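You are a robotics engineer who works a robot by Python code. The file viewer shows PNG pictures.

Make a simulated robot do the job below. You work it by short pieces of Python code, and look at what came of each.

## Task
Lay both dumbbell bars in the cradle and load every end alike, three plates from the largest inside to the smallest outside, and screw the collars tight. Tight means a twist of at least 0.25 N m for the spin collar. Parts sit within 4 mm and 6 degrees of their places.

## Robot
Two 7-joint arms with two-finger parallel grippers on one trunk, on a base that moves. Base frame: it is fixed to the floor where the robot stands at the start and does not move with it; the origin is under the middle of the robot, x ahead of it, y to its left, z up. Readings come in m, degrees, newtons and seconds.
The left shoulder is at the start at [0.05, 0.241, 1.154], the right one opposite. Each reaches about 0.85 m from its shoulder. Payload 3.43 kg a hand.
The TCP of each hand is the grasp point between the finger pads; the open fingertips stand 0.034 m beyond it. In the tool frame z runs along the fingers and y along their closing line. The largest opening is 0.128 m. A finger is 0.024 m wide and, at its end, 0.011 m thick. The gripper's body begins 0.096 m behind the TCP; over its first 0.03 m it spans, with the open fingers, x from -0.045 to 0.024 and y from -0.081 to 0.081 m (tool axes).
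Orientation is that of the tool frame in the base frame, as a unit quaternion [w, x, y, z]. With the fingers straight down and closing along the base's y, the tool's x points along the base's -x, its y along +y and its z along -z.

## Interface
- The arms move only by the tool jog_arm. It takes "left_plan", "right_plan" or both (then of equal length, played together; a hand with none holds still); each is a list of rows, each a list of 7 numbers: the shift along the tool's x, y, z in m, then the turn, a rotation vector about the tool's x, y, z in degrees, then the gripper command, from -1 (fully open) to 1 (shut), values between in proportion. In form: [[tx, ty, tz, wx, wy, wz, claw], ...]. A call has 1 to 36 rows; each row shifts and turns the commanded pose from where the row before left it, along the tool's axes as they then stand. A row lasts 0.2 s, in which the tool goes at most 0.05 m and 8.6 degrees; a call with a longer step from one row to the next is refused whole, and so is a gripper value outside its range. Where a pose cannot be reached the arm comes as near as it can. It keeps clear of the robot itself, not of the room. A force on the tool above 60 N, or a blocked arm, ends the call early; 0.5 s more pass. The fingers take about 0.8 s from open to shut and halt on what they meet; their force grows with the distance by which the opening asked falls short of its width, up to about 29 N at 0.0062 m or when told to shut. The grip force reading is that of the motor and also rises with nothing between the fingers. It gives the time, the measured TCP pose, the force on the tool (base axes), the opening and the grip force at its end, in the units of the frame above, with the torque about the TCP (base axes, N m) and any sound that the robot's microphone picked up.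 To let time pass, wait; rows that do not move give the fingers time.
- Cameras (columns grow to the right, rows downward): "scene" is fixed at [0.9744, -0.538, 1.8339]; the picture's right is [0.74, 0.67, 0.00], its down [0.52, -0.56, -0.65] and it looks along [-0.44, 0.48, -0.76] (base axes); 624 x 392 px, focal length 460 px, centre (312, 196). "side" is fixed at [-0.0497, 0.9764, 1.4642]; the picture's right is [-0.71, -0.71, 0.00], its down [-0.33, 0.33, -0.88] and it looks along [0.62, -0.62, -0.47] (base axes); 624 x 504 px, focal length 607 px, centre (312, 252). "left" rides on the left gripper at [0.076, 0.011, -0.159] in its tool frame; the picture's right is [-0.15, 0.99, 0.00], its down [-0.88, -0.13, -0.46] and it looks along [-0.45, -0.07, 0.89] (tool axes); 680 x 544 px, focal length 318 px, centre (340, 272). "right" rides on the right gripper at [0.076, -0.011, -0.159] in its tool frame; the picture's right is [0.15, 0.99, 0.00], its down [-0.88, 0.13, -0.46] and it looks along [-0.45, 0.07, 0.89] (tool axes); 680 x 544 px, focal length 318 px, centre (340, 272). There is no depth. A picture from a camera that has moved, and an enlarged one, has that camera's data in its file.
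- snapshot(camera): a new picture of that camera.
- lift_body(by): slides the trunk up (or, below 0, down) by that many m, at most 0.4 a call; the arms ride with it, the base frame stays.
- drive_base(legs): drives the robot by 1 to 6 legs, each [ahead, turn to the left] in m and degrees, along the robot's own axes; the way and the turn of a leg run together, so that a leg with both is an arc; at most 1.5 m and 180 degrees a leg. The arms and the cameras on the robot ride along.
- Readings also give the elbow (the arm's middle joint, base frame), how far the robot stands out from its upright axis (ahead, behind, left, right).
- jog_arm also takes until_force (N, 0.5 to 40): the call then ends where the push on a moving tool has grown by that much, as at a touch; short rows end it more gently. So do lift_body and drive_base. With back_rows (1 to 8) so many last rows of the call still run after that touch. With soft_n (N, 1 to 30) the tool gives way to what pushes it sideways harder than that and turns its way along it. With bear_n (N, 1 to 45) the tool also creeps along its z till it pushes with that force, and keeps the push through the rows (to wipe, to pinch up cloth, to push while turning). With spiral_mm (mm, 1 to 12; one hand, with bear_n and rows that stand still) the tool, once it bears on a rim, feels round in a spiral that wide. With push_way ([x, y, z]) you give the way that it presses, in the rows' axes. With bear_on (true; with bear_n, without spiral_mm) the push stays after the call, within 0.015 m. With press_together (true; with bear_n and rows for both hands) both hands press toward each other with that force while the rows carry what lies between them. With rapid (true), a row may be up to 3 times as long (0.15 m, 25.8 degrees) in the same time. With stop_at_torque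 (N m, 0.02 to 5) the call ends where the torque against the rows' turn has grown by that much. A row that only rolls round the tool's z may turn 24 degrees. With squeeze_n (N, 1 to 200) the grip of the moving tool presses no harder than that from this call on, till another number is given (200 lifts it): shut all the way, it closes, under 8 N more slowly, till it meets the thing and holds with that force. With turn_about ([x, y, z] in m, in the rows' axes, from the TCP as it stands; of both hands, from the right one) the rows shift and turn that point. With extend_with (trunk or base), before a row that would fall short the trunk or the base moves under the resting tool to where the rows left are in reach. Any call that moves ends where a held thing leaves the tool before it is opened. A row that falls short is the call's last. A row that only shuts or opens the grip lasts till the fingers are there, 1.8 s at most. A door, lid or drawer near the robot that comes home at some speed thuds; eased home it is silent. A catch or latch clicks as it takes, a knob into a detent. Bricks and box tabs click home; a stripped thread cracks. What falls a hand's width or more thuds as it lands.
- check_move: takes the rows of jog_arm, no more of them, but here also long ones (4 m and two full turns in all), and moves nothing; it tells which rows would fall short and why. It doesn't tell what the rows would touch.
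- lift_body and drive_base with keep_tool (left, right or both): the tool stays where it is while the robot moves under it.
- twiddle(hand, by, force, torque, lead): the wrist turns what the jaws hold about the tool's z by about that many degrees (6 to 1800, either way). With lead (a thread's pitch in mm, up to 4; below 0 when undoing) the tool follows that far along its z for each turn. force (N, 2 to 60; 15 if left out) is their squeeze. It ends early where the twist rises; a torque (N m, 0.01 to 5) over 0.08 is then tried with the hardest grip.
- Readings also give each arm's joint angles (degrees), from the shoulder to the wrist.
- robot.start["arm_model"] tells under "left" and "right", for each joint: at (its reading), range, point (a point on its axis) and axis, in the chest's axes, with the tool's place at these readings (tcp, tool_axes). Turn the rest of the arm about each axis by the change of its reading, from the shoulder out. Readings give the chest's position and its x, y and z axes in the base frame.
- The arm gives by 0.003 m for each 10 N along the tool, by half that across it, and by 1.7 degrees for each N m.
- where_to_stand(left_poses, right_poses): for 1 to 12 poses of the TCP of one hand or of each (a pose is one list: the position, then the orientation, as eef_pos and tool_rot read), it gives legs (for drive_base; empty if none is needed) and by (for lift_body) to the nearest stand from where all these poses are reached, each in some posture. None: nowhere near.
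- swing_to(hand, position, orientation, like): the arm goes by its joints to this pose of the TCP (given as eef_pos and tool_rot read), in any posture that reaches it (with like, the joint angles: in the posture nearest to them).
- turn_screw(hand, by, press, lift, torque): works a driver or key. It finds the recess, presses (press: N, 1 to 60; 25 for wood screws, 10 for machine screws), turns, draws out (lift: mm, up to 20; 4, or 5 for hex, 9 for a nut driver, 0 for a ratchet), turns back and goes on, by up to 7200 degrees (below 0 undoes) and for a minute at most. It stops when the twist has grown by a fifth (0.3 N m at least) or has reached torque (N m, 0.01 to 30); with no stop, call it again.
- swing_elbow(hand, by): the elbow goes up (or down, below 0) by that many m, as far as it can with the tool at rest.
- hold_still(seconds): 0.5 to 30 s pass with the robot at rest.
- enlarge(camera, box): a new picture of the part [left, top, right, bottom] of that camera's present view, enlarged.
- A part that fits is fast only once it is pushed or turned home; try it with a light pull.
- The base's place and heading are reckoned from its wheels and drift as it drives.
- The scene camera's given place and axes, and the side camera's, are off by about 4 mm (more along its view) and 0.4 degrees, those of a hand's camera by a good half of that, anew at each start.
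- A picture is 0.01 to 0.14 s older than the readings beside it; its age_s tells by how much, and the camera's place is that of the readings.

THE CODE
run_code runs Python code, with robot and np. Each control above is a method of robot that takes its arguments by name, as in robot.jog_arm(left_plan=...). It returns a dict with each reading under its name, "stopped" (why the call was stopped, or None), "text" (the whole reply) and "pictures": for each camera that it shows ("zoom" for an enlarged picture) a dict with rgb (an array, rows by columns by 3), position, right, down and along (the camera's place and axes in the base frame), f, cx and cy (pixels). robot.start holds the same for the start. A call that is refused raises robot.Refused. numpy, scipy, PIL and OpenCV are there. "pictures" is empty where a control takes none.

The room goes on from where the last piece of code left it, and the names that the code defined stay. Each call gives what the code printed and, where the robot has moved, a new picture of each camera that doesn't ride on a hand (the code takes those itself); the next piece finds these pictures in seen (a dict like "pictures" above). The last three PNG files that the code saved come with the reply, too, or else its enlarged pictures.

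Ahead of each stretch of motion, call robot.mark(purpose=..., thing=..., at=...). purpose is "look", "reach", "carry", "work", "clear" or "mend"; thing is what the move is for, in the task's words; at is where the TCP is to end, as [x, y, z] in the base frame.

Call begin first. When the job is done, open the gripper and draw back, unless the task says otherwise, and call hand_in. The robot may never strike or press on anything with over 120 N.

Request:
begin()

```text
The code runs in /workdir/runs/start0.
time_s: 0.0
left_eef_pos: [0.3414, 0.2777, 1.2097]
left_tool_rot: [0.0, 0.0, 1.0, 0.0]
left_ft_force: [-0.1, -0.4, -0.2]
left_ft_torque: [0.01, -0.02, -0.01]
left_finger_gap: 0.1281
left_gripper_force: 0.0
left_joint angles: [-8.8, 136.3, 39.9, 102.1, -39.1, 99.4, -142.6]
left_elbow: [0.1004, 0.4477, 1.3819]
right_eef_pos: [0.378, -0.4368, 1.2319]
right_tool_rot: [0.0, 0.0, 1.0, 0.0]
right_ft_force: [0.4, 0.7, 0.4]
right_ft_torque: [0.0, 0.05, 0.04]
right_finger_gap: 0.128
right_gripper_force: 0.1
right_joint angles: [-5.5, 136.0, 18.4, 79.8, 134.8, -104.6, 6.0]
right_elbow: [0.0888, -0.4539, 1.3801]
trunk travel left (down, up): [-0.325, 0.076]
robot x, y, heading: [0.001, 0.0001, -0.2]
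stands out: [0.422, 0.28, 0.521, 0.52]
chest position: [0.0007, 0.0019, 1.1529]
chest axes: [[1.0, 0.0, 0.0], [0.0, 1.0, 0.0], [0.0, 0.0, 1.0]]
at 0 s; pictures: scene, side
```

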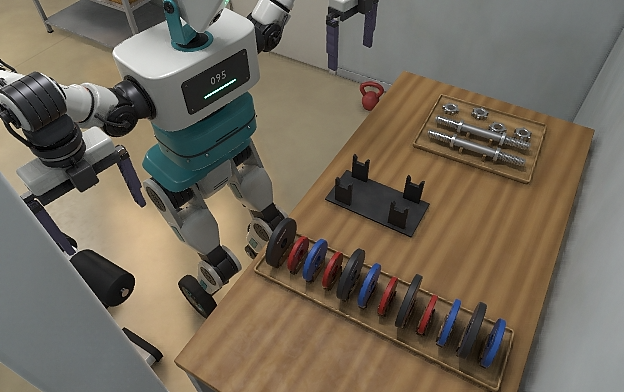

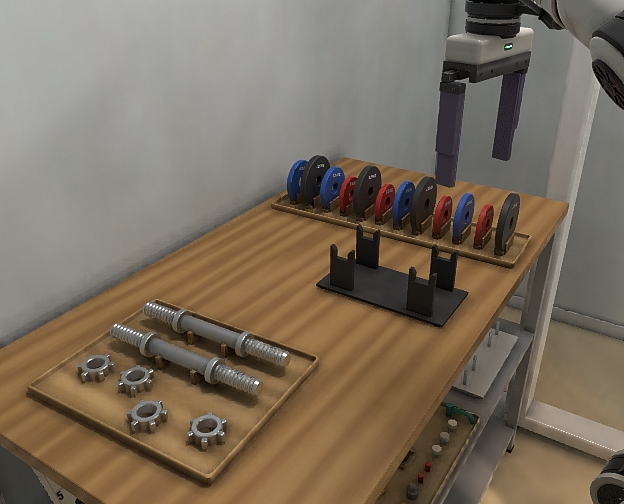

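```python
import numpy as np, json
from PIL import Image
print(robot.start.keys())
print(robot.start["arm_model"])
for k,v in robot.start["pictures"].items():
    print(k,{a:(b if a!='rgb' else b.shape) for a,b in v.items()})
def save(p,name,scale=1):
    im=Image.fromarray(np.asarray(p['rgb']).astype(np.uint8))
    if scale!=1: im=im.resize((int(im.width*scale),int(im.height*scale)),Image.LANCZOS)
    im.save(name)
L0=robot.snapshot(camera="left"); R0=robot.snapshot(camera="right")
print(L0['text'])
for r in (L0,R0):
  for k,v in r["pictures"].items():
    print(k,{a:(b if a!='rgb' else b.shape) for a,b in v.items()})
save(L0['pictures']['left'],'L0.png'); save(R0['pictures']['right'],'R0.png')
```

```text
dict_keys(['stopped', 'text', 'time_s', 'left_eef_pos', 'left_tool_rot', 'left_ft_force', 'left_ft_torque', 'left_finger_gap', 'left_gripper_force', 'left_joint angles', 'left_elbow', 'right_eef_pos', 'right_tool_rot', 'right_ft_force', 'right_ft_torque', 'right_finger_gap', 'right_gripper_force', 'right_joint angles', 'right_elbow', 'trunk travel left (down, up)', 'robot x, y, heading', 'stands out', 'chest position', 'chest axes', 'pictures', 'arm_model'])
{'left': {'at': [-8.78, 136.29, 39.91, 102.15, -39.07, 99.4, -142.64], 'range': [[-66.0, 170.0], [-23.0, 147.0], [-147.0, 147.0], [2.0, 144.0], [-164.0, 164.0], [-115.0, 115.0], [-172.0, 172.0]], 'point': [[0.05, 0.1767, 0.0], [0.05, 0.2411, 0.0], [0.0603, 0.3054, 0.0664], [0.1007, 0.4461, 0.2279], [0.1816, 0.4002, 0.2589], [0.3416, 0.278, 0.2922], [0.3416, 0.278, 0.2372]], 'axis': [[0.0, -1.0, 0.0], [0.9883, 0.0, -0.1527], [-0.1104, -0.691, -0.7144], [0.5531, 0.5545, -0.6218], [-0.784, 0.5988, -0.1635], [0.607, 0.7947, 0.0], [-0.0001, 0.0, 1.0]], 'slides': [False, False, False, False, False, False, False], 'tcp':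 [0.3416, 0.278, 0.0562], 'tool_axes': [[-1.0, 0.0002, -0.0001], [0.0002, 1.0, 0.0], [0.0001, 0.0, -1.0]]}, 'right': {'at': [-5.48, 135.98, 18.36, 79.84, 134.81, -104.57, 5.96], 'range': [[-66.0, 170.0], [-23.0, 147.0], [-147.0, 147.0], [2.0, 144.0], [-164.0, 164.0], [-115.0, 115.0], [-172.0, 172.0]], 'point': [[0.05, -0.1768, 0.0], [0.05, -0.2412, 0.0], [0.0564, -0.3058, 0.0666], [0.0906, -0.4521, 0.2244], [0.1809, -0.4569, 0.2622], [0.3773, -0.4364, 0.3135], [0.3773, -0.4364, 0.2585]], 'axis': [[0.0, -1.0, 0.0], [-0.9954, 0.0, 0.0954], [0.0686, -0.6949, 0.7158], [-0.2505, 0.6825, 0.6866], [0.9626, 0.1003, 0.2515], [0.1037, -0.9946, 0.0], [0.0, 0.0, -1.0]], 'slides': [False, False, False, False, False, False, False], 'tcp': [0.3773, -0.4364, 0.0775], 'tool_axes': [[-1.0, 0.0001, 0.0], [0.0001, 1.0, 0.0], [0.0, 0.0, -1.0]]}}
scene {'position': array([ 0.9744, -0.538 ,  1.8339]), 'right': array([0.7382, 0.6746, 0.    ]), 'down': array([ 0.5152, -0.5637, -0.6456]), 'along': array([-0.4355,  0.4766, -0.7637]), 'f': 459.5, 'cx': 312.0, 'cy': 196.0, 'age_s': 0.047, 'rgb': (392, 624, 3)}
right {'position': array([ 0.3003, -0.4467,  1.3898]), 'right': array([-1.474e-01,  9.890e-01,  9.000e-04]), 'down': array([0.8812, 0.1309, 0.4543]), 'along': array([ 0.4492,  0.0678, -0.8908]), 'f': 318.5, 'cx': 340.0, 'cy': 272.0, 'age_s': 0.035, 'rgb': (544, 680, 3)}
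left {'position': array([0.265 , 0.2888, 1.3706]), 'right': array([ 1.448e-01,  9.895e-01, -5.000e-04]), 'down': array([ 0.8806, -0.1287,  0.4561]), 'along': array([ 0.4513, -0.0665, -0.8899]), 'f': 318.5, 'cx': 340.0, 'cy': 272.0, 'age_s': 0.035, 'rgb': (544, 680, 3)}
side {'position': array([-0.0497,  0.9764,  1.4642]), 'right': array([-0.7073, -0.7069,  0.    ]), 'down': array([-0.3327,  0.3328, -0.8824]), 'along': array([ 0.6237, -0.6241, -0.4706]), 'f': 607.1, 'cx': 312.0, 'cy': 252.0, 'age_s': 0.03, 'rgb': (504, 624, 3)}
taken
left {'position': array([0.265 , 0.2888, 1.3706]), 'right': array([ 1.448e-01,  9.895e-01, -5.000e-04]), 'down': array([ 0.8806, -0.1287,  0.4561]), 'along': array([ 0.4513, -0.0665, -0.8899]), 'f': 318.5, 'cx': 340.0, 'cy': 272.0, 'age_s': 0.035, 'rgb': (544, 680, 3)}
right {'position': array([ 0.3003, -0.4467,  1.3898]), 'right': array([-1.474e-01,  9.890e-01,  9.000e-04]), 'down': array([0.8812, 0.1309, 0.4543]), 'along': array([ 0.4492,  0.0678, -0.8908]), 'f': 318.5, 'cx': 340.0, 'cy': 272.0, 'age_s': 0.035, 'rgb': (544, 680, 3)}
at 0 s; pictures: L0.png, R0.png
```

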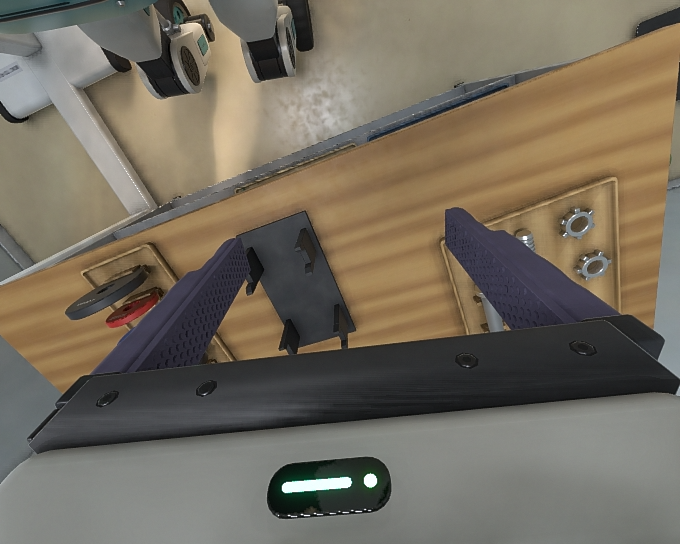

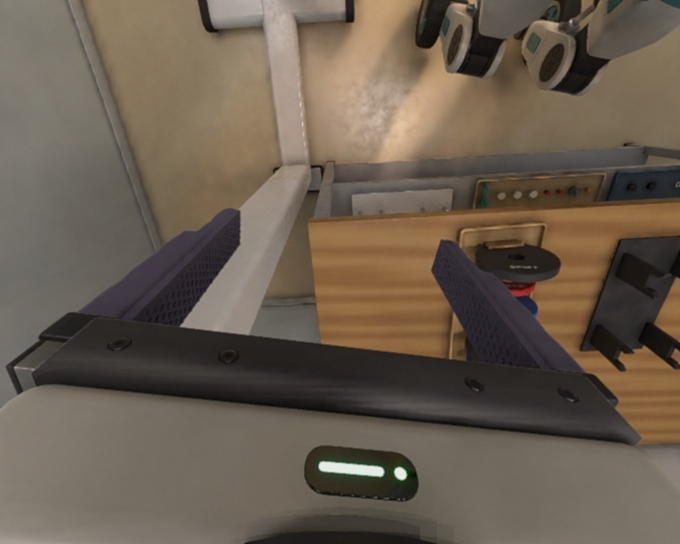

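```python
def camd(p): return {a:b for a,b in p.items() if a!='rgb'}
Z={}
def zoom(cam,box,name):
    r=robot.enlarge(camera=cam,box=list(box)); p=r['pictures']['zoom']; Z[name]=p; save(p,name+'.png'); print(name,p['rgb'].shape,camd(p)); return p
zoom('scene',(315,140,445,245),'sc_cr')
zoom('side',(305,210,480,335),'si_cr')
zoom('scene',(405,85,555,190),'sc_bar')
```

```text
sc_cr (392, 624, 3) {'position': array([ 0.9744, -0.538 ,  1.8339]), 'right': array([0.7382, 0.6746, 0.    ]), 'down': array([ 0.5152, -0.5637, -0.6456]), 'along': array([-0.4355,  0.4766, -0.7637]), 'f': 1715.5, 'cx': 58.1, 'cy': 209.1, 'age_s': 0.047}
si_cr (504, 624, 3) {'position': array([-0.0497,  0.9764,  1.4642]), 'right': array([-0.7073, -0.7069,  0.    ]), 'down': array([-0.3327,  0.3328, -0.8824]), 'along': array([ 0.6237, -0.6241, -0.4706]), 'f': 2164.9, 'cx': 25.0, 'cy': 178.9, 'age_s': 0.03}
sc_bar (392, 624, 3) {'position': array([ 0.9744, -0.538 ,  1.8339]), 'right': array([0.7382, 0.6746, 0.    ]), 'down': array([ 0.5152, -0.5637, -0.6456]), 'along': array([-0.4355,  0.4766, -0.7637]), 'f': 1715.5, 'cx': -315.2, 'cy': 414.4, 'age_s': 0.047}
at 0 s; pictures: sc_cr.png, si_cr.png, sc_bar.png
```

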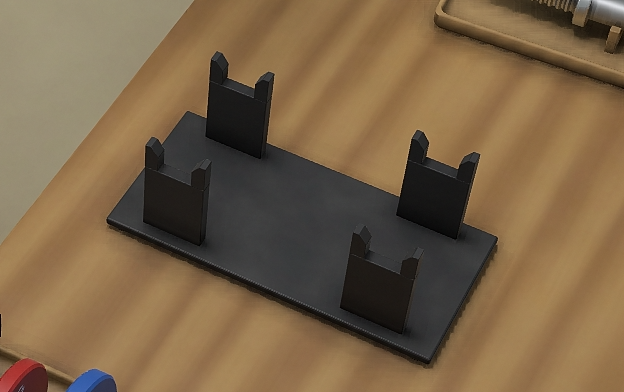

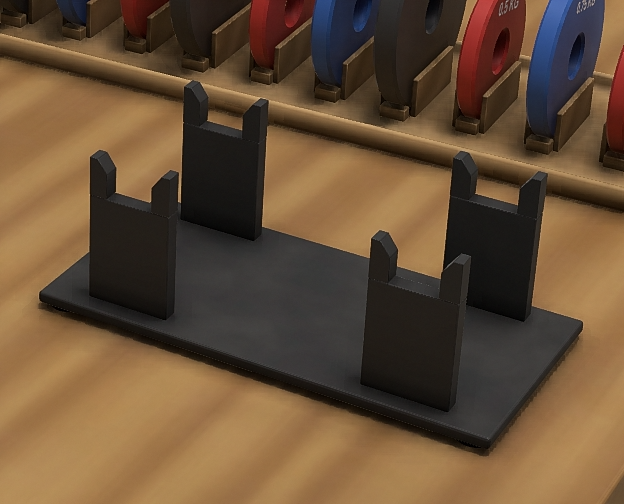

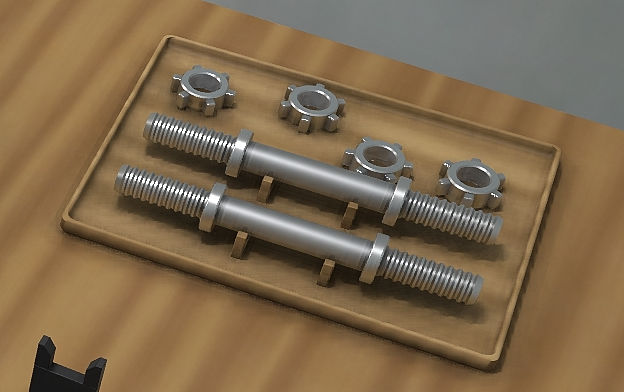

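```python
zoom('side',(60,285,310,465),'si_bar')
zoom('side',(265,140,535,275),'si_pl')
zoom('scene',(245,205,525,392),'sc_pl')
```

```text
si_bar (504, 624, 3) {'position': array([-0.0497,  0.9764,  1.4642]), 'right': array([-0.7073, -0.7069,  0.    ]), 'down': array([-0.3327,  0.3328, -0.8824]), 'along': array([ 0.6237, -0.6241, -0.4706]), 'f': 1515.4, 'cx': 629.0, 'cy': -55.0, 'age_s': 0.03}
si_pl (504, 624, 3) {'position': array([-0.0497,  0.9764,  1.4642]), 'right': array([-0.7073, -0.7069,  0.    ]), 'down': array([-0.3327,  0.3328, -0.8824]), 'along': array([ 0.6237, -0.6241, -0.4706]), 'f': 1403.2, 'cx': 108.6, 'cy': 354.8, 'age_s': 0.03}
sc_pl (392, 624, 3) {'position': array([ 0.9744, -0.538 ,  1.8339]), 'right': array([0.7382, 0.6746, 0.    ]), 'down': array([ 0.5152, -0.5637, -0.6456]), 'along': array([-0.4355,  0.4766, -0.7637]), 'f': 963.2, 'cx': 159.0, 'cy': -18.9, 'age_s': 0.047}
at 0 s; pictures: si_bar.png, si_pl.png, sc_pl.png
```

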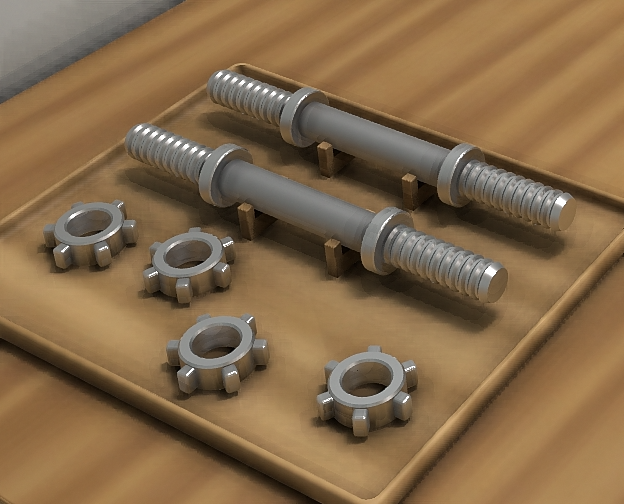

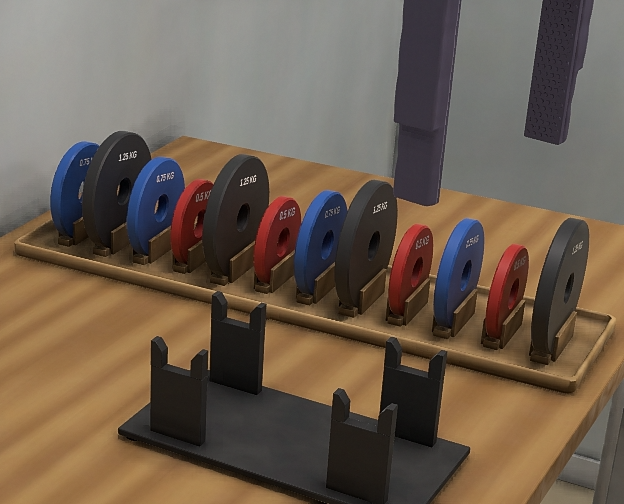

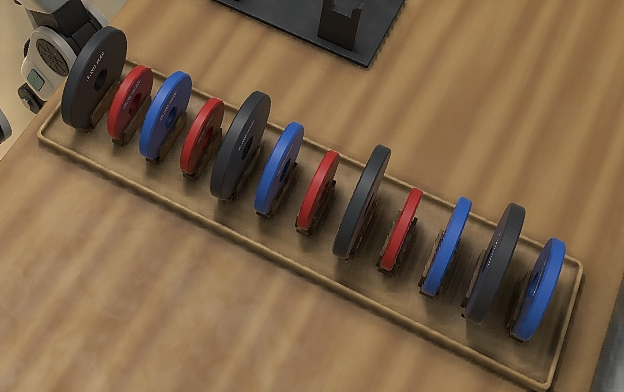

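```python
def ray(p,uv):
    d=np.array(p['along'])+np.array(p['right'])*(uv[0]-p['cx'])/p['f']+np.array(p['down'])*(uv[1]-p['cy'])/p['f']
    return np.array(p['position']),d/np.linalg.norm(d)
def tri(*obs):
    A=np.zeros((3,3));b=np.zeros(3);rs=[]
    for p,uv in obs:
        o,d=ray(p,uv);M=np.eye(3)-np.outer(d,d);A+=M;b+=M@o;rs.append((o,M))
    x=np.linalg.solve(A,b)
    return x,[round(float(np.linalg.norm(M@(x-o)))*1000,1) for o,M in rs]
def proj(p,X):
    X=np.asarray(X,float)-np.array(p['position'])
    z=X@np.array(p['along'])
    return np.stack([p['cx']+p['f']*(X@np.array(p['right']))/z,p['cy']+p['f']*(X@np.array(p['down']))/z],-1)
def onz(p,uv,z):
    o,d=ray(p,uv);return o+d*(z-o[2])/d[2]
np.set_printoptions(precision=4,suppress=True,linewidth=160)
a,b=Z['sc_cr'],Z['si_cr']
for n,u,v in [('A',(188,112),(488,441)),('B',(108,219),(582,322)),('D',(497,237),(40,294)),
 ('post -x+y, -x horn',(217,53),(464,256)),('post -x+y +x horn',(270,72),(379,233)),
 ('post -x-y, -x horn',(152,139),(541,173)),('post -x-y +x horn',(207,160),(461,153)),
 ('post +x+y, -x horn',(418,131),(173,172)),('post +x+y +x horn',(475,153),(99,152)),
 ('post +x-y, -x horn',(359,227),(263,100)),('post +x-y +x horn',(418,249),(191,83))]:
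    print(n,*tri((a,u),(b,v)))
a,b=Z['sc_bar'],Z['si_bar']
for n,u,v in [('col1',(204,81),(367,374)),('col2',(312,99),(217,338)),('col3',(378,154),(189,252)),('col4',(473,176),(90,221)),
 ('bar1 -x end',(120,180),(567,214)),('bar1 +x end',(476,290),(214,85)),('bar2 -x end',(148,127),(494,285)),('bar2 +x end',(496,231),(131,140))]:
    print(n,*tri((a,u),(b,v)))
```

```text
A [0.4147 0.209  0.8559] [11.4, 11.4]
B [0.4408 0.0843 0.857 ] [11.5, 11.5]
D [0.6665 0.262  0.8568] [10.1, 10.1]
post -x+y, -x horn [0.4433 0.2011 0.9449] [10.5, 10.5]
post -x+y +x horn [0.4852 0.2112 0.9453] [10.0, 10.0]
post -x-y, -x horn [0.4636 0.1038 0.9452] [10.3, 10.3]
post -x-y +x horn [0.5055 0.1139 0.9456] [10.1, 10.1]
post +x+y, -x horn [0.5992 0.2334 0.9458] [10.1, 10.1]
post +x+y +x horn [0.6413 0.243  0.9457] [9.4, 9.4]
post +x-y, -x horn [0.6202 0.1351 0.9453] [9.7, 9.7]
post +x-y +x horn [0.6614 0.1461 0.9456] [8.7, 8.7]
col1 [0.4976 0.6444 0.8709] [10.0, 10.0]
col2 [0.5807 0.6863 0.8705] [9.5, 9.5]
col3 [0.6579 0.6582 0.871 ] [9.6, 9.6]
col4 [0.7295 0.6858 0.8706] [9.9, 9.9]
bar1 -x end [0.5162 0.479  0.8777] [10.7, 10.7]
bar1 +x end [0.7938 0.555  0.8802] [8.1, 8.1]
bar2 -x end [0.4977 0.5527 0.8771] [9.6, 9.6]
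bar2 +x end [0.7758 0.6286 0.8792] [7.9, 7.9]
at 0 s; pictures: none, as the robot has not moved
```

```python
zoom('side',(430,170,534,274),'si_pl1')
zoom('side',(350,150,454,254),'si_pl2')
zoom('side',(270,135,374,239),'si_pl3')
```

```text
si_pl1 (504, 624, 3) {'position': array([-0.0497,  0.9764,  1.4642]), 'right': array([-0.7073, -0.7069,  0.    ]), 'down': array([-0.3327,  0.3328, -0.8824]), 'along': array([ 0.6237, -0.6241, -0.4706]), 'f': 2942.3, 'cx': -511.8, 'cy': 397.4, 'age_s': 0.03}
si_pl2 (504, 624, 3) {'position': array([-0.0497,  0.9764,  1.4642]), 'right': array([-0.7073, -0.7069,  0.    ]), 'down': array([-0.3327,  0.3328, -0.8824]), 'along': array([ 0.6237, -0.6241, -0.4706]), 'f': 2942.3, 'cx': -124.2, 'cy': 494.3, 'age_s': 0.03}
si_pl3 (504, 624, 3) {'position': array([-0.0497,  0.9764,  1.4642]), 'right': array([-0.7073, -0.7069,  0.    ]), 'down': array([-0.3327,  0.3328, -0.8824]), 'along': array([ 0.6237, -0.6241, -0.4706]), 'f': 2942.3, 'cx': 263.5, 'cy': 567.0, 'age_s': 0.03}
at 0 s; pictures: si_pl1.png, si_pl2.png, si_pl3.png
```

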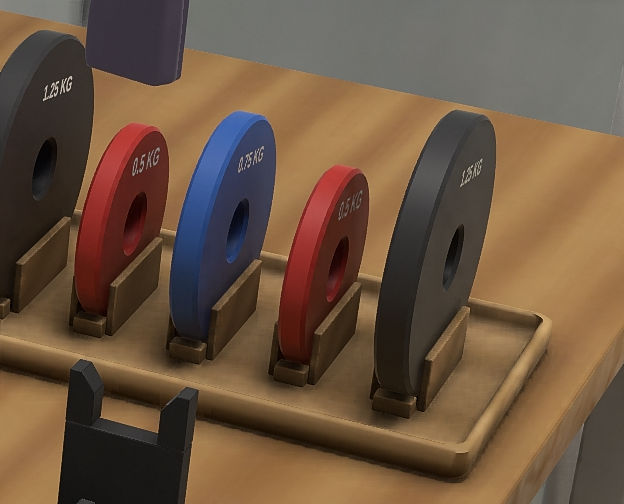

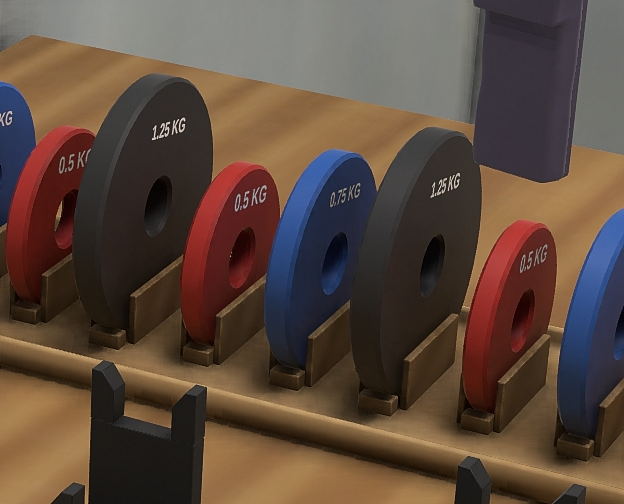

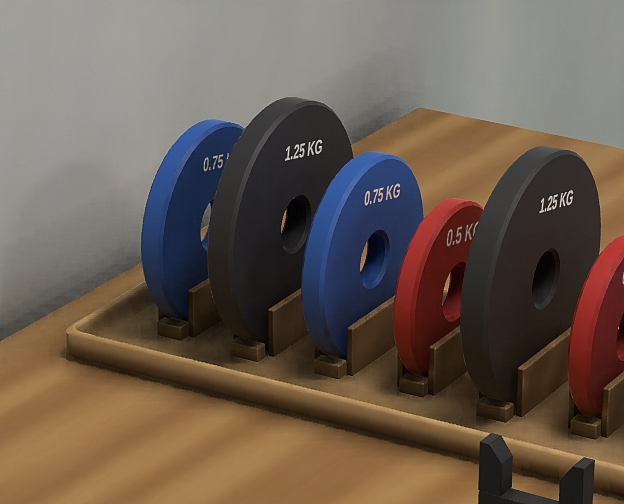

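```python
zoom('scene',(245,210,385,298),'sc_pl1')
zoom('scene',(320,243,460,331),'sc_pl2')
zoom('scene',(390,292,549,392),'sc_pl3')
```

```text
sc_pl1 (392, 624, 3) {'position': array([ 0.9744, -0.538 ,  1.8339]), 'right': array([0.7382, 0.6746, 0.    ]), 'down': array([ 0.5152, -0.5637, -0.6456]), 'along': array([-0.4355,  0.4766, -0.7637]), 'f': 2046.9, 'cx': 298.6, 'cy': -62.4, 'age_s': 0.047}
sc_pl2 (392, 624, 3) {'position': array([ 0.9744, -0.538 ,  1.8339]), 'right': array([0.7382, 0.6746, 0.    ]), 'down': array([ 0.5152, -0.5637, -0.6456]), 'along': array([-0.4355,  0.4766, -0.7637]), 'f': 2046.9, 'cx': -35.5, 'cy': -209.4, 'age_s': 0.047}
sc_pl3 (392, 624, 3) {'position': array([ 0.9744, -0.538 ,  1.8339]), 'right': array([0.7382, 0.6746, 0.    ]), 'down': array([ 0.5152, -0.5637, -0.6456]), 'along': array([-0.4355,  0.4766, -0.7637]), 'f': 1801.3, 'cx': -305.4, 'cy': -376.3, 'age_s': 0.047}
at 0 s; pictures: sc_pl1.png, sc_pl2.png, sc_pl3.png
```

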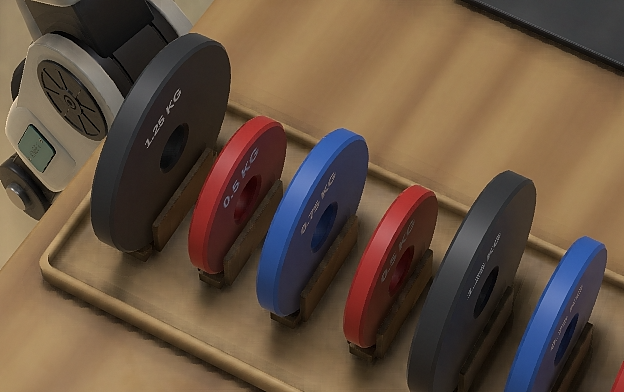

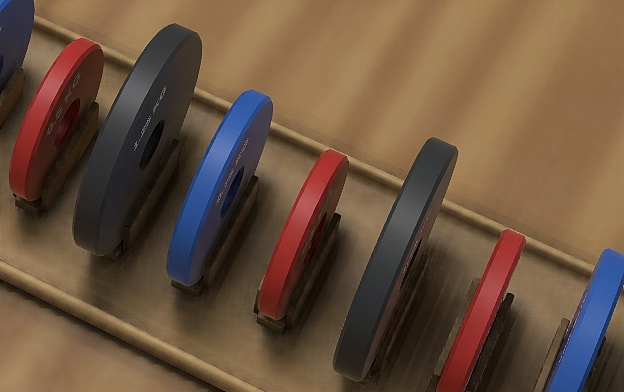

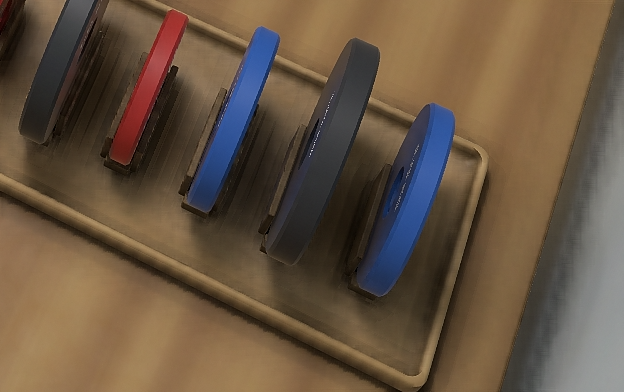

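```python
zoom('left',(215,195,415,355),'L_cr')
zoom('right',(550,225,680,385),'R_cr')
zoom('left',(490,165,640,295),'L_col')
```

```text
L_cr (544, 680, 3) {'position': array([0.265 , 0.2888, 1.3706]), 'right': array([ 0.1448,  0.9895, -0.0005]), 'down': array([ 0.8806, -0.1287,  0.4561]), 'along': array([ 0.4513, -0.0665, -0.8899]), 'f': 1082.9, 'cx': 425.0, 'cy': 261.8, 'age_s': 0.035}
R_cr (544, 680, 3) {'position': array([ 0.3003, -0.4467,  1.3898]), 'right': array([-0.1474,  0.989 ,  0.0009]), 'down': array([0.8812, 0.1309, 0.4543]), 'along': array([ 0.4492,  0.0678, -0.8908]), 'f': 1082.9, 'cx': -476.0, 'cy': 159.8, 'age_s': 0.035}
L_col (544, 680, 3) {'position': array([0.265 , 0.2888, 1.3706]), 'right': array([ 0.1448,  0.9895, -0.0005]), 'down': array([ 0.8806, -0.1287,  0.4561]), 'along': array([ 0.4513, -0.0665, -0.8899]), 'f': 1332.8, 'cx': -601.5, 'cy': 447.8, 'age_s': 0.035}
at 0 s; pictures: L_cr.png, R_cr.png, L_col.png
```

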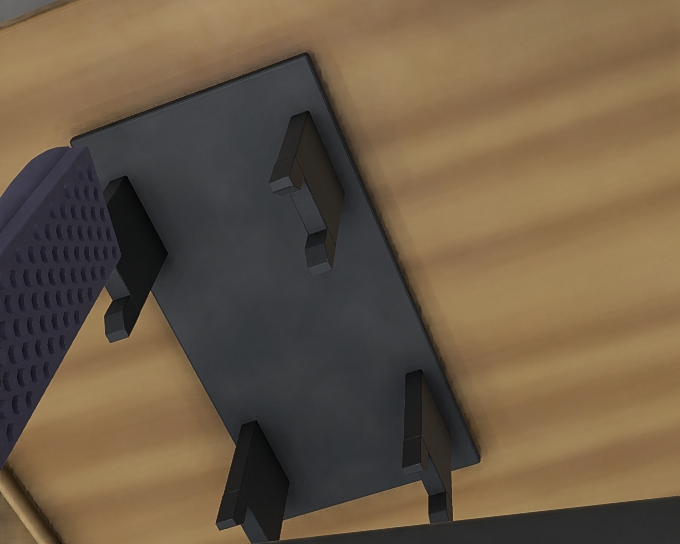

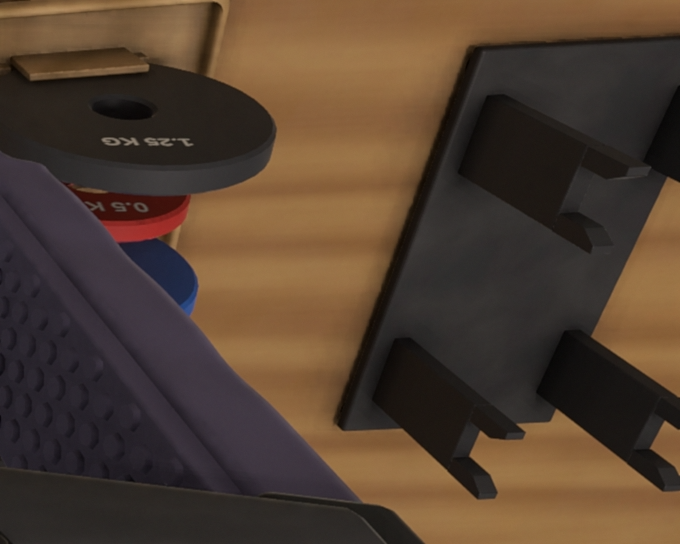

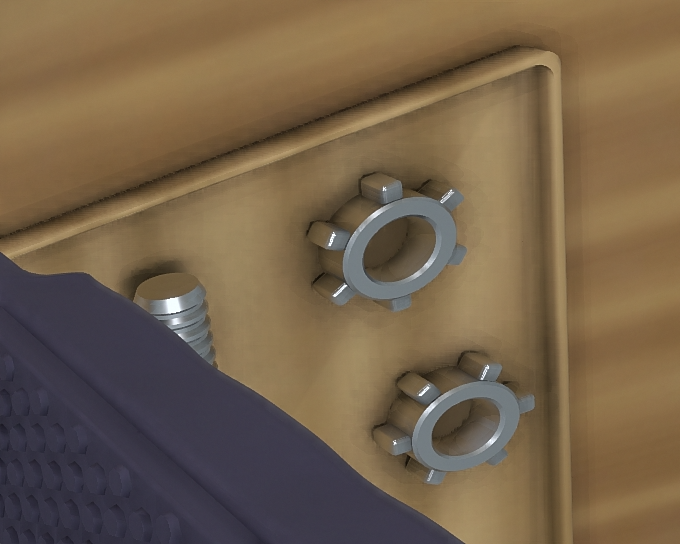

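```python
zoom('right',(440,205,580,325),'R_pl')
zoom('left',(55,230,195,342),'L_pl')
zoom('side',(400,50,560,200),'si_hand')
```

```text
R_pl (544, 680, 3) {'position': array([ 0.3003, -0.4467,  1.3898]), 'right': array([-0.1474,  0.989 ,  0.0009]), 'down': array([0.8812, 0.1309, 0.4543]), 'along': array([ 0.4492,  0.0678, -0.8908]), 'f': 1443.8, 'cx': -430.7, 'cy': 303.7, 'age_s': 0.035}
L_pl (544, 680, 3) {'position': array([0.265 , 0.2888, 1.3706]), 'right': array([ 0.1448,  0.9895, -0.0005]), 'down': array([ 0.8806, -0.1287,  0.4561]), 'along': array([ 0.4513, -0.0665, -0.8899]), 'f': 1547.0, 'cx': 1384.3, 'cy': 204.0, 'age_s': 0.035}
si_hand (504, 624, 3) {'position': array([-0.0497,  0.9764,  1.4642]), 'right': array([-0.7073, -0.7069,  0.    ]), 'down': array([-0.3327,  0.3328, -0.8824]), 'along': array([ 0.6237, -0.6241, -0.4706]), 'f': 2040.0, 'cx': -252.5, 'cy': 678.7, 'age_s': 0.03}
at 0 s; pictures: R_pl.png, L_pl.png, si_hand.png
```

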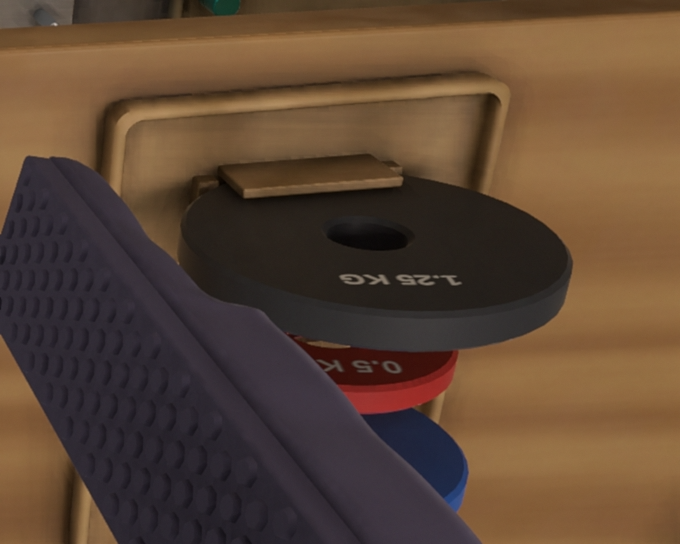

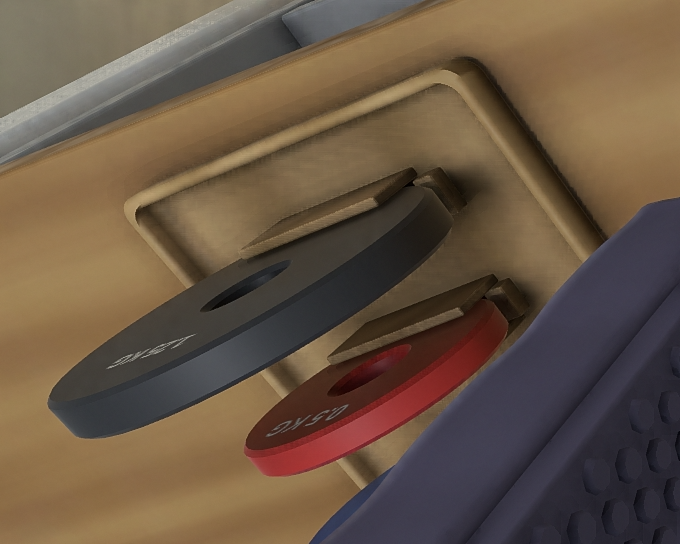

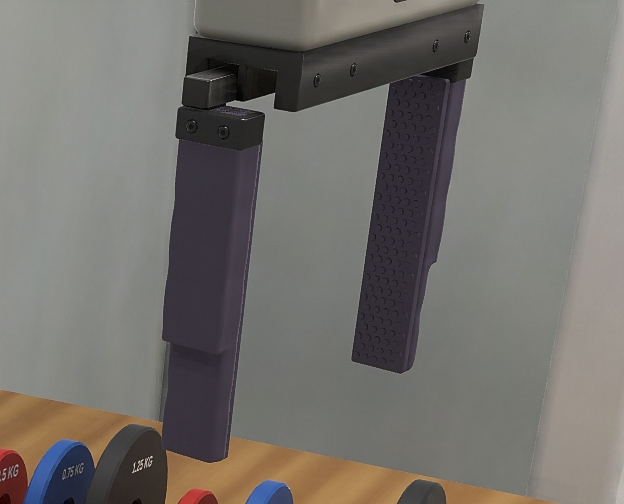

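```python
zoom('scene',(300,0,420,75),'sc_lh')
zoom('scene',(20,150,190,257),'sc_rh')
zoom('left',(205,170,485,300),'L_f')
```

```text
sc_lh (392, 624, 3) {'position': array([ 0.9744, -0.538 ,  1.8339]), 'right': array([0.7382, 0.6746, 0.    ]), 'down': array([ 0.5152, -0.5637, -0.6456]), 'along': array([-0.4355,  0.4766, -0.7637]), 'f': 2389.4, 'cx': 62.4, 'cy': 1019.2, 'age_s': 0.047}
sc_rh (392, 624, 3) {'position': array([ 0.9744, -0.538 ,  1.8339]), 'right': array([0.7382, 0.6746, 0.    ]), 'down': array([ 0.5152, -0.5637, -0.6456]), 'along': array([-0.4355,  0.4766, -0.7637]), 'f': 1683.4, 'cx': 1070.4, 'cy': 168.5, 'age_s': 0.047}
L_f (544, 680, 3) {'position': array([0.265 , 0.2888, 1.3706]), 'right': array([ 0.1448,  0.9895, -0.0005]), 'down': array([ 0.8806, -0.1287,  0.4561]), 'along': array([ 0.4513, -0.0665, -0.8899]), 'f': 773.5, 'cx': 327.9, 'cy': 361.9, 'age_s': 0.035}
at 0 s; pictures: sc_lh.png, sc_rh.png, L_f.png
```

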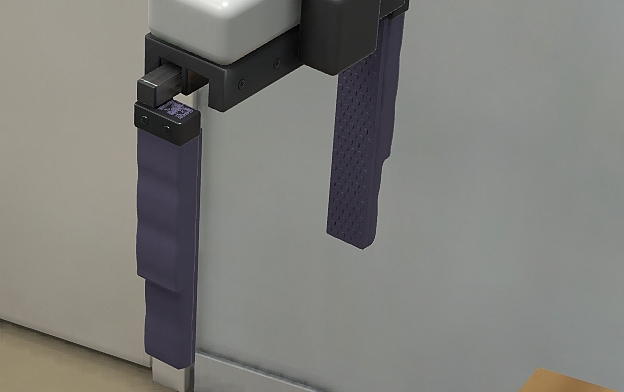

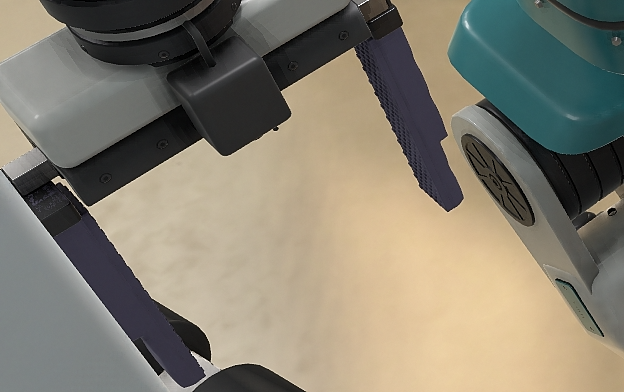

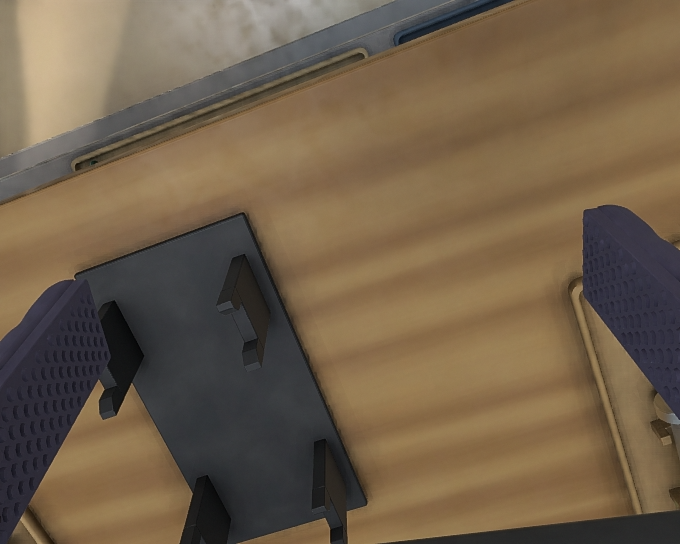

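```python
from scipy.spatial.transform import Rotation as Rot
from scipy.optimize import least_squares
def q2R(q): return Rot.from_quat([q[1],q[2],q[3],q[0]]).as_matrix()
def R2q(R):
    q=Rot.from_matrix(R).as_quat(); return [float(q[3]),float(q[0]),float(q[1]),float(q[2])]
CAMOF={}
for n in Z: CAMOF[n]={'sc':'scene','si':'side','L_':'left','R_':'right'}[n[:2]]
CAL={c:np.zeros(6) for c in ['scene','side','left','right']}
def corr(p,cam,cal=None):
    c=(cal or CAL)[cam]
    M=np.stack([p['right'],p['down'],p['along']],1)
    M2=M@Rot.from_rotvec(c[3:]).as_matrix()
    q=dict(p); q['position']=np.array(p['position'])+M@c[:3]; q['right'],q['down'],q['along']=M2[:,0],M2[:,1],M2[:,2]
    return q
def C(n): return corr(Z[n],CAMOF[n])
OBS={
'A':[('sc_cr',(188,112)),('si_cr',(488,441)),('L_cr',(306,55))],
'B':[('sc_cr',(108,219)),('si_cr',(582,322)),('L_cr',(73,141)),('R_cr',(474,47))],
'Cc':[('sc_cr',(430,360)),('R_cr',(343,429))],
'D':[('sc_cr',(497,237)),('si_cr',(40,294)),('L_cr',(478,461))],
'h_np_n':[('sc_cr',(217,53)),('si_cr',(464,256)),('L_cr',(281,183))],
'h_np_f':[('sc_cr',(270,72)),('si_cr',(379,233)),('L_cr',(320,270))],
'h_nm_n':[('sc_cr',(152,139)),('si_cr',(541,173)),('R_cr',(639,169))],
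'h_nm_f':[('sc_cr',(207,160)),('si_cr',(461,153)),('L_cr',(116,337)),('R_cr',(602,249))],
'h_fp_n':[('sc_cr',(418,131)),('si_cr',(173,172)),('L_cr',(412,468))],
'h_fp_f':[('sc_cr',(475,153)),('si_cr',(99,152)),('R_cr',(672,487))],
'h_fm_n':[('sc_cr',(359,227)),('si_cr',(263,100)),('L_cr',(227,522)),('R_cr',(514,435))],
'h_fm_f':[('sc_cr',(418,249)),('si_cr',(191,83)),('R_cr',(487,495))],
'col1':[('sc_bar',(204,81)),('si_bar',(367,374)),('L_col',(400,248))],
'col2':[('sc_bar',(312,99)),('si_bar',(217,338)),('L_col',(466,427))],
'col3':[('sc_bar',(378,154)),('si_bar',(189,252))],
'col4':[('sc_bar',(473,176)),('si_bar',(90,221))],
'b2n':[('si_bar',(494,285)),('L_col',(168,287))],
'p0hole':[('si_pl1',(454,256)),('R_pl',(369,233)),('L_pl',(246,286))],
'p1hole':[('si_pl1',(338,269)),('L_pl',(371,370))],
}
s=robot.start
def toolpt(hand,v,s=s): return np.array(s[hand+'_eef_pos'])+q2R(s[hand+'_tool_rot'])@np.array(v)
KN=[('si_hand',(353,361),toolpt('left',(-.0115,-.064,.034))),('si_hand',(404,373),toolpt('left',(.0115,-.064,.034))),
 ('sc_lh',(327,233),toolpt('left',(.0115,.064,.034))),('sc_lh',(363,249),toolpt('left',(-.0115,.064,.034))),
 ('L_f',(87,281),toolpt('left',(.0115,-.064,.034))),('L_f',(110,357),toolpt('left',(-.0115,-.064,.034))),
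 ('L_f',(584,210),toolpt('left',(.0115,.064,.034))),('L_f',(583,288),toolpt('left',(-.0115,.064,.034))),
 ('sc_rh',(447,211),toolpt('right',(-.0115,.064,.034))),
 ('R_pl',(27,157),toolpt('right',(.0115,.064,.034)))]
for n,uv,X in KN: print(n,uv,proj(Z[n],X))
def BA(OBS,KN,extra=None):
    names=list(OBS); cams=list(CAL)
    X0=np.array([tri(*[(C(n),uv) for n,uv in OBS[k]])[0] for k in names])
    def res(x):
        cal={c:x[6*i:6*i+6] for i,c in enumerate(cams)}
        X=x[24:].reshape(-1,3); r=[]
        cc={}
        def g(n):
            if n not in cc: cc[n]=corr(Z[n],CAMOF[n],cal)
            return cc[n]
        for k,P in zip(names,X):
            for n,uv in OBS[k]: r+=list((proj(g(n),P)-uv)/1.5)
        for n,uv,P in KN:
            d=np.linalg.norm(P-Z[n]['position']); sg=np.hypot(1.5,Z[n]['f']*0.001/d)
            r+=list((proj(g(n),P)-uv)/sg)
        for c in cams:
            k=1 if c in('scene','side') else .55
            r+=list(cal[c][:3]/(np.array([.004,.004,.006])*k))+list(cal[c][3:]/(np.radians(.4)*k))
        if extra: r+=extra(dict(zip(names,X)))
        return np.array(r)
    x0=np.concatenate([CAL[c] for c in cams]+[X0.ravel()])
    o=least_squares(res,x0,x_scale=0.001,loss='soft_l1')
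    for i,c in enumerate(cams): CAL[c]=o.x[6*i:6*i+6]; print(c,CAL[c][:3]*1000,np.degrees(CAL[c][3:]))
    X=dict(zip(names,o.x[24:].reshape(-1,3)))
    cov=np.linalg.inv(o.jac.T@o.jac); sd=np.sqrt(np.diag(cov))[24:].reshape(-1,3)
    for k,sdd in zip(names,sd): print(k,X[k],np.round(sdd*1000,1),[np.round(proj(C(n),X[k])-uv,1).tolist() for n,uv in OBS[k]])
    for n,uv,P in KN: print(n,np.round(proj(C(n),P)-uv,1))
    return X
def ex(X):
    hs=[X[k][2] for k in X if k.startswith('h_')]; cs=[X[k][2] for k in X if k.startswith('col')]; ps=[X[k][2] for k in('A','B','Cc','D')]
    return [(z-np.mean(hs))/.0005 for z in hs]+[(z-np.mean(cs))/.0005 for z in cs]+[(z-np.mean(ps))/.0005 for z in ps]
X=BA(OBS,KN,ex)
```

```text
si_hand (353, 361) [348.9377 363.7904]
si_hand (404, 373) [398.2164 376.8635]
sc_lh (327, 233) [296.203 218.504]
sc_lh (363, 249) [332.1838 235.5201]
L_f (87, 281) [ 86.5447 279.6903]
L_f (110, 357) [109.8422 355.432 ]
L_f (584, 210) [568.0091 212.2143]
L_f (583, 288) [568.4087 294.3738]
sc_rh (447, 211) [412.1223 201.6634]
R_pl (27, 157) [ 12.6103 169.1327]
scene [-3.3173 -0.1265 -6.6954] [ 0.2272 -0.6875  0.2583]
side [-0.0488  0.8224  0.8159] [ 0.0529 -0.1268  0.3071]
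left [-1.5214 -0.2292  4.2994] [-0.0517 -0.0824 -0.0443]
right [-1.8314  1.3961  0.7783] [-0.0736  0.2895  0.0286]
A [0.4063 0.2073 0.857 ] [1.  1.1 1.3] [[0.1, -0.6], [-0.2, 0.2], [-0.4, 0.1]]
B [0.4327 0.0821 0.8569] [1.  1.2 1.3] [[-0.3, -0.3], [-0.3, 1.6], [-2.7, 0.1], [0.8, 1.8]]
Cc [0.6846 0.1383 0.8572] [1.6 2.  1.4] [[1.1, -2.2], [-1.7, -0.9]]
D [0.6586 0.2604 0.8571] [1.4 1.4 1.3] [[-0.1, 1.3], [0.1, -0.8], [0.9, -1.0]]
h_np_n [0.4348 0.2001 0.9457] [0.9 0.9 1.1] [[-0.2, -0.5], [-0.2, 0.6], [-0.3, 0.3]]
h_np_f [0.4776 0.2091 0.9458] [0.9 1.  1.1] [[0.0, 1.5], [0.5, -0.7], [0.9, -0.4]]
h_nm_n [0.4554 0.1024 0.9458] [0.9 1.1 1.1] [[-0.0, -0.9], [0.3, 0.6], [-0.4, 0.5]]
h_nm_f [0.498  0.1113 0.9458] [0.9 1.1 1.1] [[-0.5, 1.0], [0.5, -0.5], [1.3, -0.3], [-0.2, 0.1]]
h_fp_n [0.5906 0.2325 0.9458] [1.1 1.1 1.1] [[-1.5, 0.7], [-0.4, 0.3], [0.4, 0.2]]
h_fp_f [0.6334 0.242  0.9457] [1.2 1.4 1.1] [[-0.1, 1.3], [-0.2, -0.3], [0.5, -0.3]]
h_fm_n [0.6118 0.1349 0.9455] [1.1 1.2 1.1] [[-0.2, -1.3], [-0.8, 0.4], [-1.4, 1.9], [0.4, -0.6]]
h_fm_f [0.654  0.1447 0.9455] [1.2 1.3 1.1] [[0.8, 0.9], [1.0, -0.5], [0.8, 0.1]]
col1 [0.4869 0.6438 0.8739] [1.3 1.8 1.7] [[0.2, 0.3], [0.6, 0.9], [0.1, 0.5]]
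col2 [0.5702 0.6855 0.8738] [1.4 2.  1.7] [[1.1, 0.2], [0.2, -0.3], [-0.0, -0.5]]
col3 [0.647  0.6577 0.8738] [1.7 2.1 1.7] [[0.2, -0.0], [0.1, 0.1]]
col4 [0.7181 0.685  0.8737] [1.8 2.2 1.8] [[-0.6, -0.3], [-0.4, -0.7]]
b2n [0.487  0.5535 0.8809] [1.3 1.5 1.7] [[0.2, 0.1], [0.1, 0.1]]
p0hole [ 0.47   -0.1298  0.9182] [1.  1.2 1.3] [[0.2, -0.2], [-0.1, -0.1], [0.2, 0.0]]
p1hole [ 0.5176 -0.1191  0.8997] [1.6 2.4 2.2] [[-0.3, -0.1], [-0.2, -0.2]]
si_hand [-0.3 -1. ]
si_hand [-1.8 -0.2]
sc_lh [-0.4 -1.4]
sc_lh [-0.5 -0.8]
L_f [ 1.5 -3. ]
L_f [ 2.2 -1.7]
L_f [-3.3 -0.8]
L_f [-2.5  5.3]
sc_rh [0.4 0. ]
R_pl [-7.8 -0.1]
at 0 s; pictures: none, as the robot has not moved
```

```python
import cv2
from scipy.ndimage import map_coordinates, gaussian_filter
def onplane(p,uv,P0,n):
    o,d=ray(p,uv); return o+d*((np.array(P0)-o)@n)/(d@n)
def uvec(a): a=np.radians(a); return np.array([np.cos(a),np.sin(a),0]),np.array([-np.sin(a),np.cos(a),0])
EZ=np.array([0,0,1.])
col='k r b r k b r k r b k b'.split()
hz={'k':.9182,'r':.900,'b':.909}
for i,n,uv in [(0,'si_pl1',(454,256)),(1,'si_pl1',(338,269)),(2,'si_pl1',(238,230)),(3,'si_pl1',(136,222)),(4,'si_pl1',(45,169)),(3,'si_pl2',(523,320)),(4,'si_pl2',(433,266)),(5,'si_pl2',(335,263)),(6,'si_pl2',(242,258)),(7,'si_pl2',(159,206)),(7,'si_pl3',(546,279)),(9,'si_pl3',(375,258)),(10,'si_pl3',(297,224))]:
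    print(i,col[i],onz(C(n),uv,hz[col[i]]))
print(tri((C('sc_pl1'),(174,148)),(C('si_pl1'),(454,256))))
def circ(c,n,r,N=72):
    n=np.array(n,float);n/=np.linalg.norm(n)
    a=np.cross(n,EZ) if abs(n[2])<.9 else np.cross(n,[1,0,0]); a/=np.linalg.norm(a); b=np.cross(a,n)
    t=np.linspace(0,2*np.pi,N,endpoint=False)
    return np.array(c)+r*(np.outer(np.cos(t),a)+np.outer(np.sin(t),b))
def overlay(p,curves,name,scale=2,crop=None,gain=1.0,closed=True):
    im=np.clip(np.asarray(p['rgb']).astype(float)*gain,0,255).astype(np.uint8)
    im=cv2.resize(im,None,fx=scale,fy=scale,interpolation=cv2.INTER_CUBIC)
    for cv in curves:
        colr=(0,255,0)
        if isinstance(cv,tuple): cv,colr=cv
        uv=(proj(p,cv)+0.0)*scale-0.5
        if uv.ndim==1: cv2.drawMarker(im,tuple(int(round(x)) for x in uv),colr,cv2.MARKER_CROSS,10,1)
        else: cv2.polylines(im,[np.round(uv*16).astype(np.int32)],closed,colr,1,cv2.LINE_AA,4)
    if crop: im=im[int(crop[1]*scale):int(crop[3]*scale),int(crop[0]*scale):int(crop[2]*scale)]
    if name: Image.fromarray(im).save(name)
    return im
u,v=uvec(12.5)
cs=[circ(X['p0hole'],u,.065),circ(X['p0hole'],u,.015),circ(X['p0hole']+u*.017,u,.065),circ(X['p1hole'],u,.047),circ(X['p1hole']+u*.014,u,.047),circ(X['p1hole'],u,.015)]
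overlay(C('L_pl'),cs,'o1.png',gain=1.4);overlay(C('si_pl1'),cs,'o2.png',gain=1.4);overlay(C('sc_pl1'),cs,'o3.png',gain=1.4)
```

```text
0 k [ 0.4698 -0.1293  0.9182]
1 r [ 0.517  -0.1184  0.9   ]
2 b [ 0.5611 -0.1056  0.909 ]
3 r [ 0.6091 -0.0983  0.9   ]
4 k [ 0.6509 -0.0837  0.9182]
3 r [ 0.6086 -0.0971  0.9   ]
4 k [ 0.6507 -0.0837  0.9182]
5 b [ 0.6975 -0.0726  0.909 ]
6 r [ 0.7451 -0.0634  0.9   ]
7 k [ 0.7876 -0.0513  0.9182]
7 k [ 0.7876 -0.0507  0.9182]
9 b [ 0.8806 -0.0297  0.909 ]
10 k [ 0.9244 -0.0188  0.9182]
(array([ 0.4778, -0.1308,  0.9143]), [6.8, 6.8])
at 0 s; pictures: o1.png, o2.png, o3.png
```

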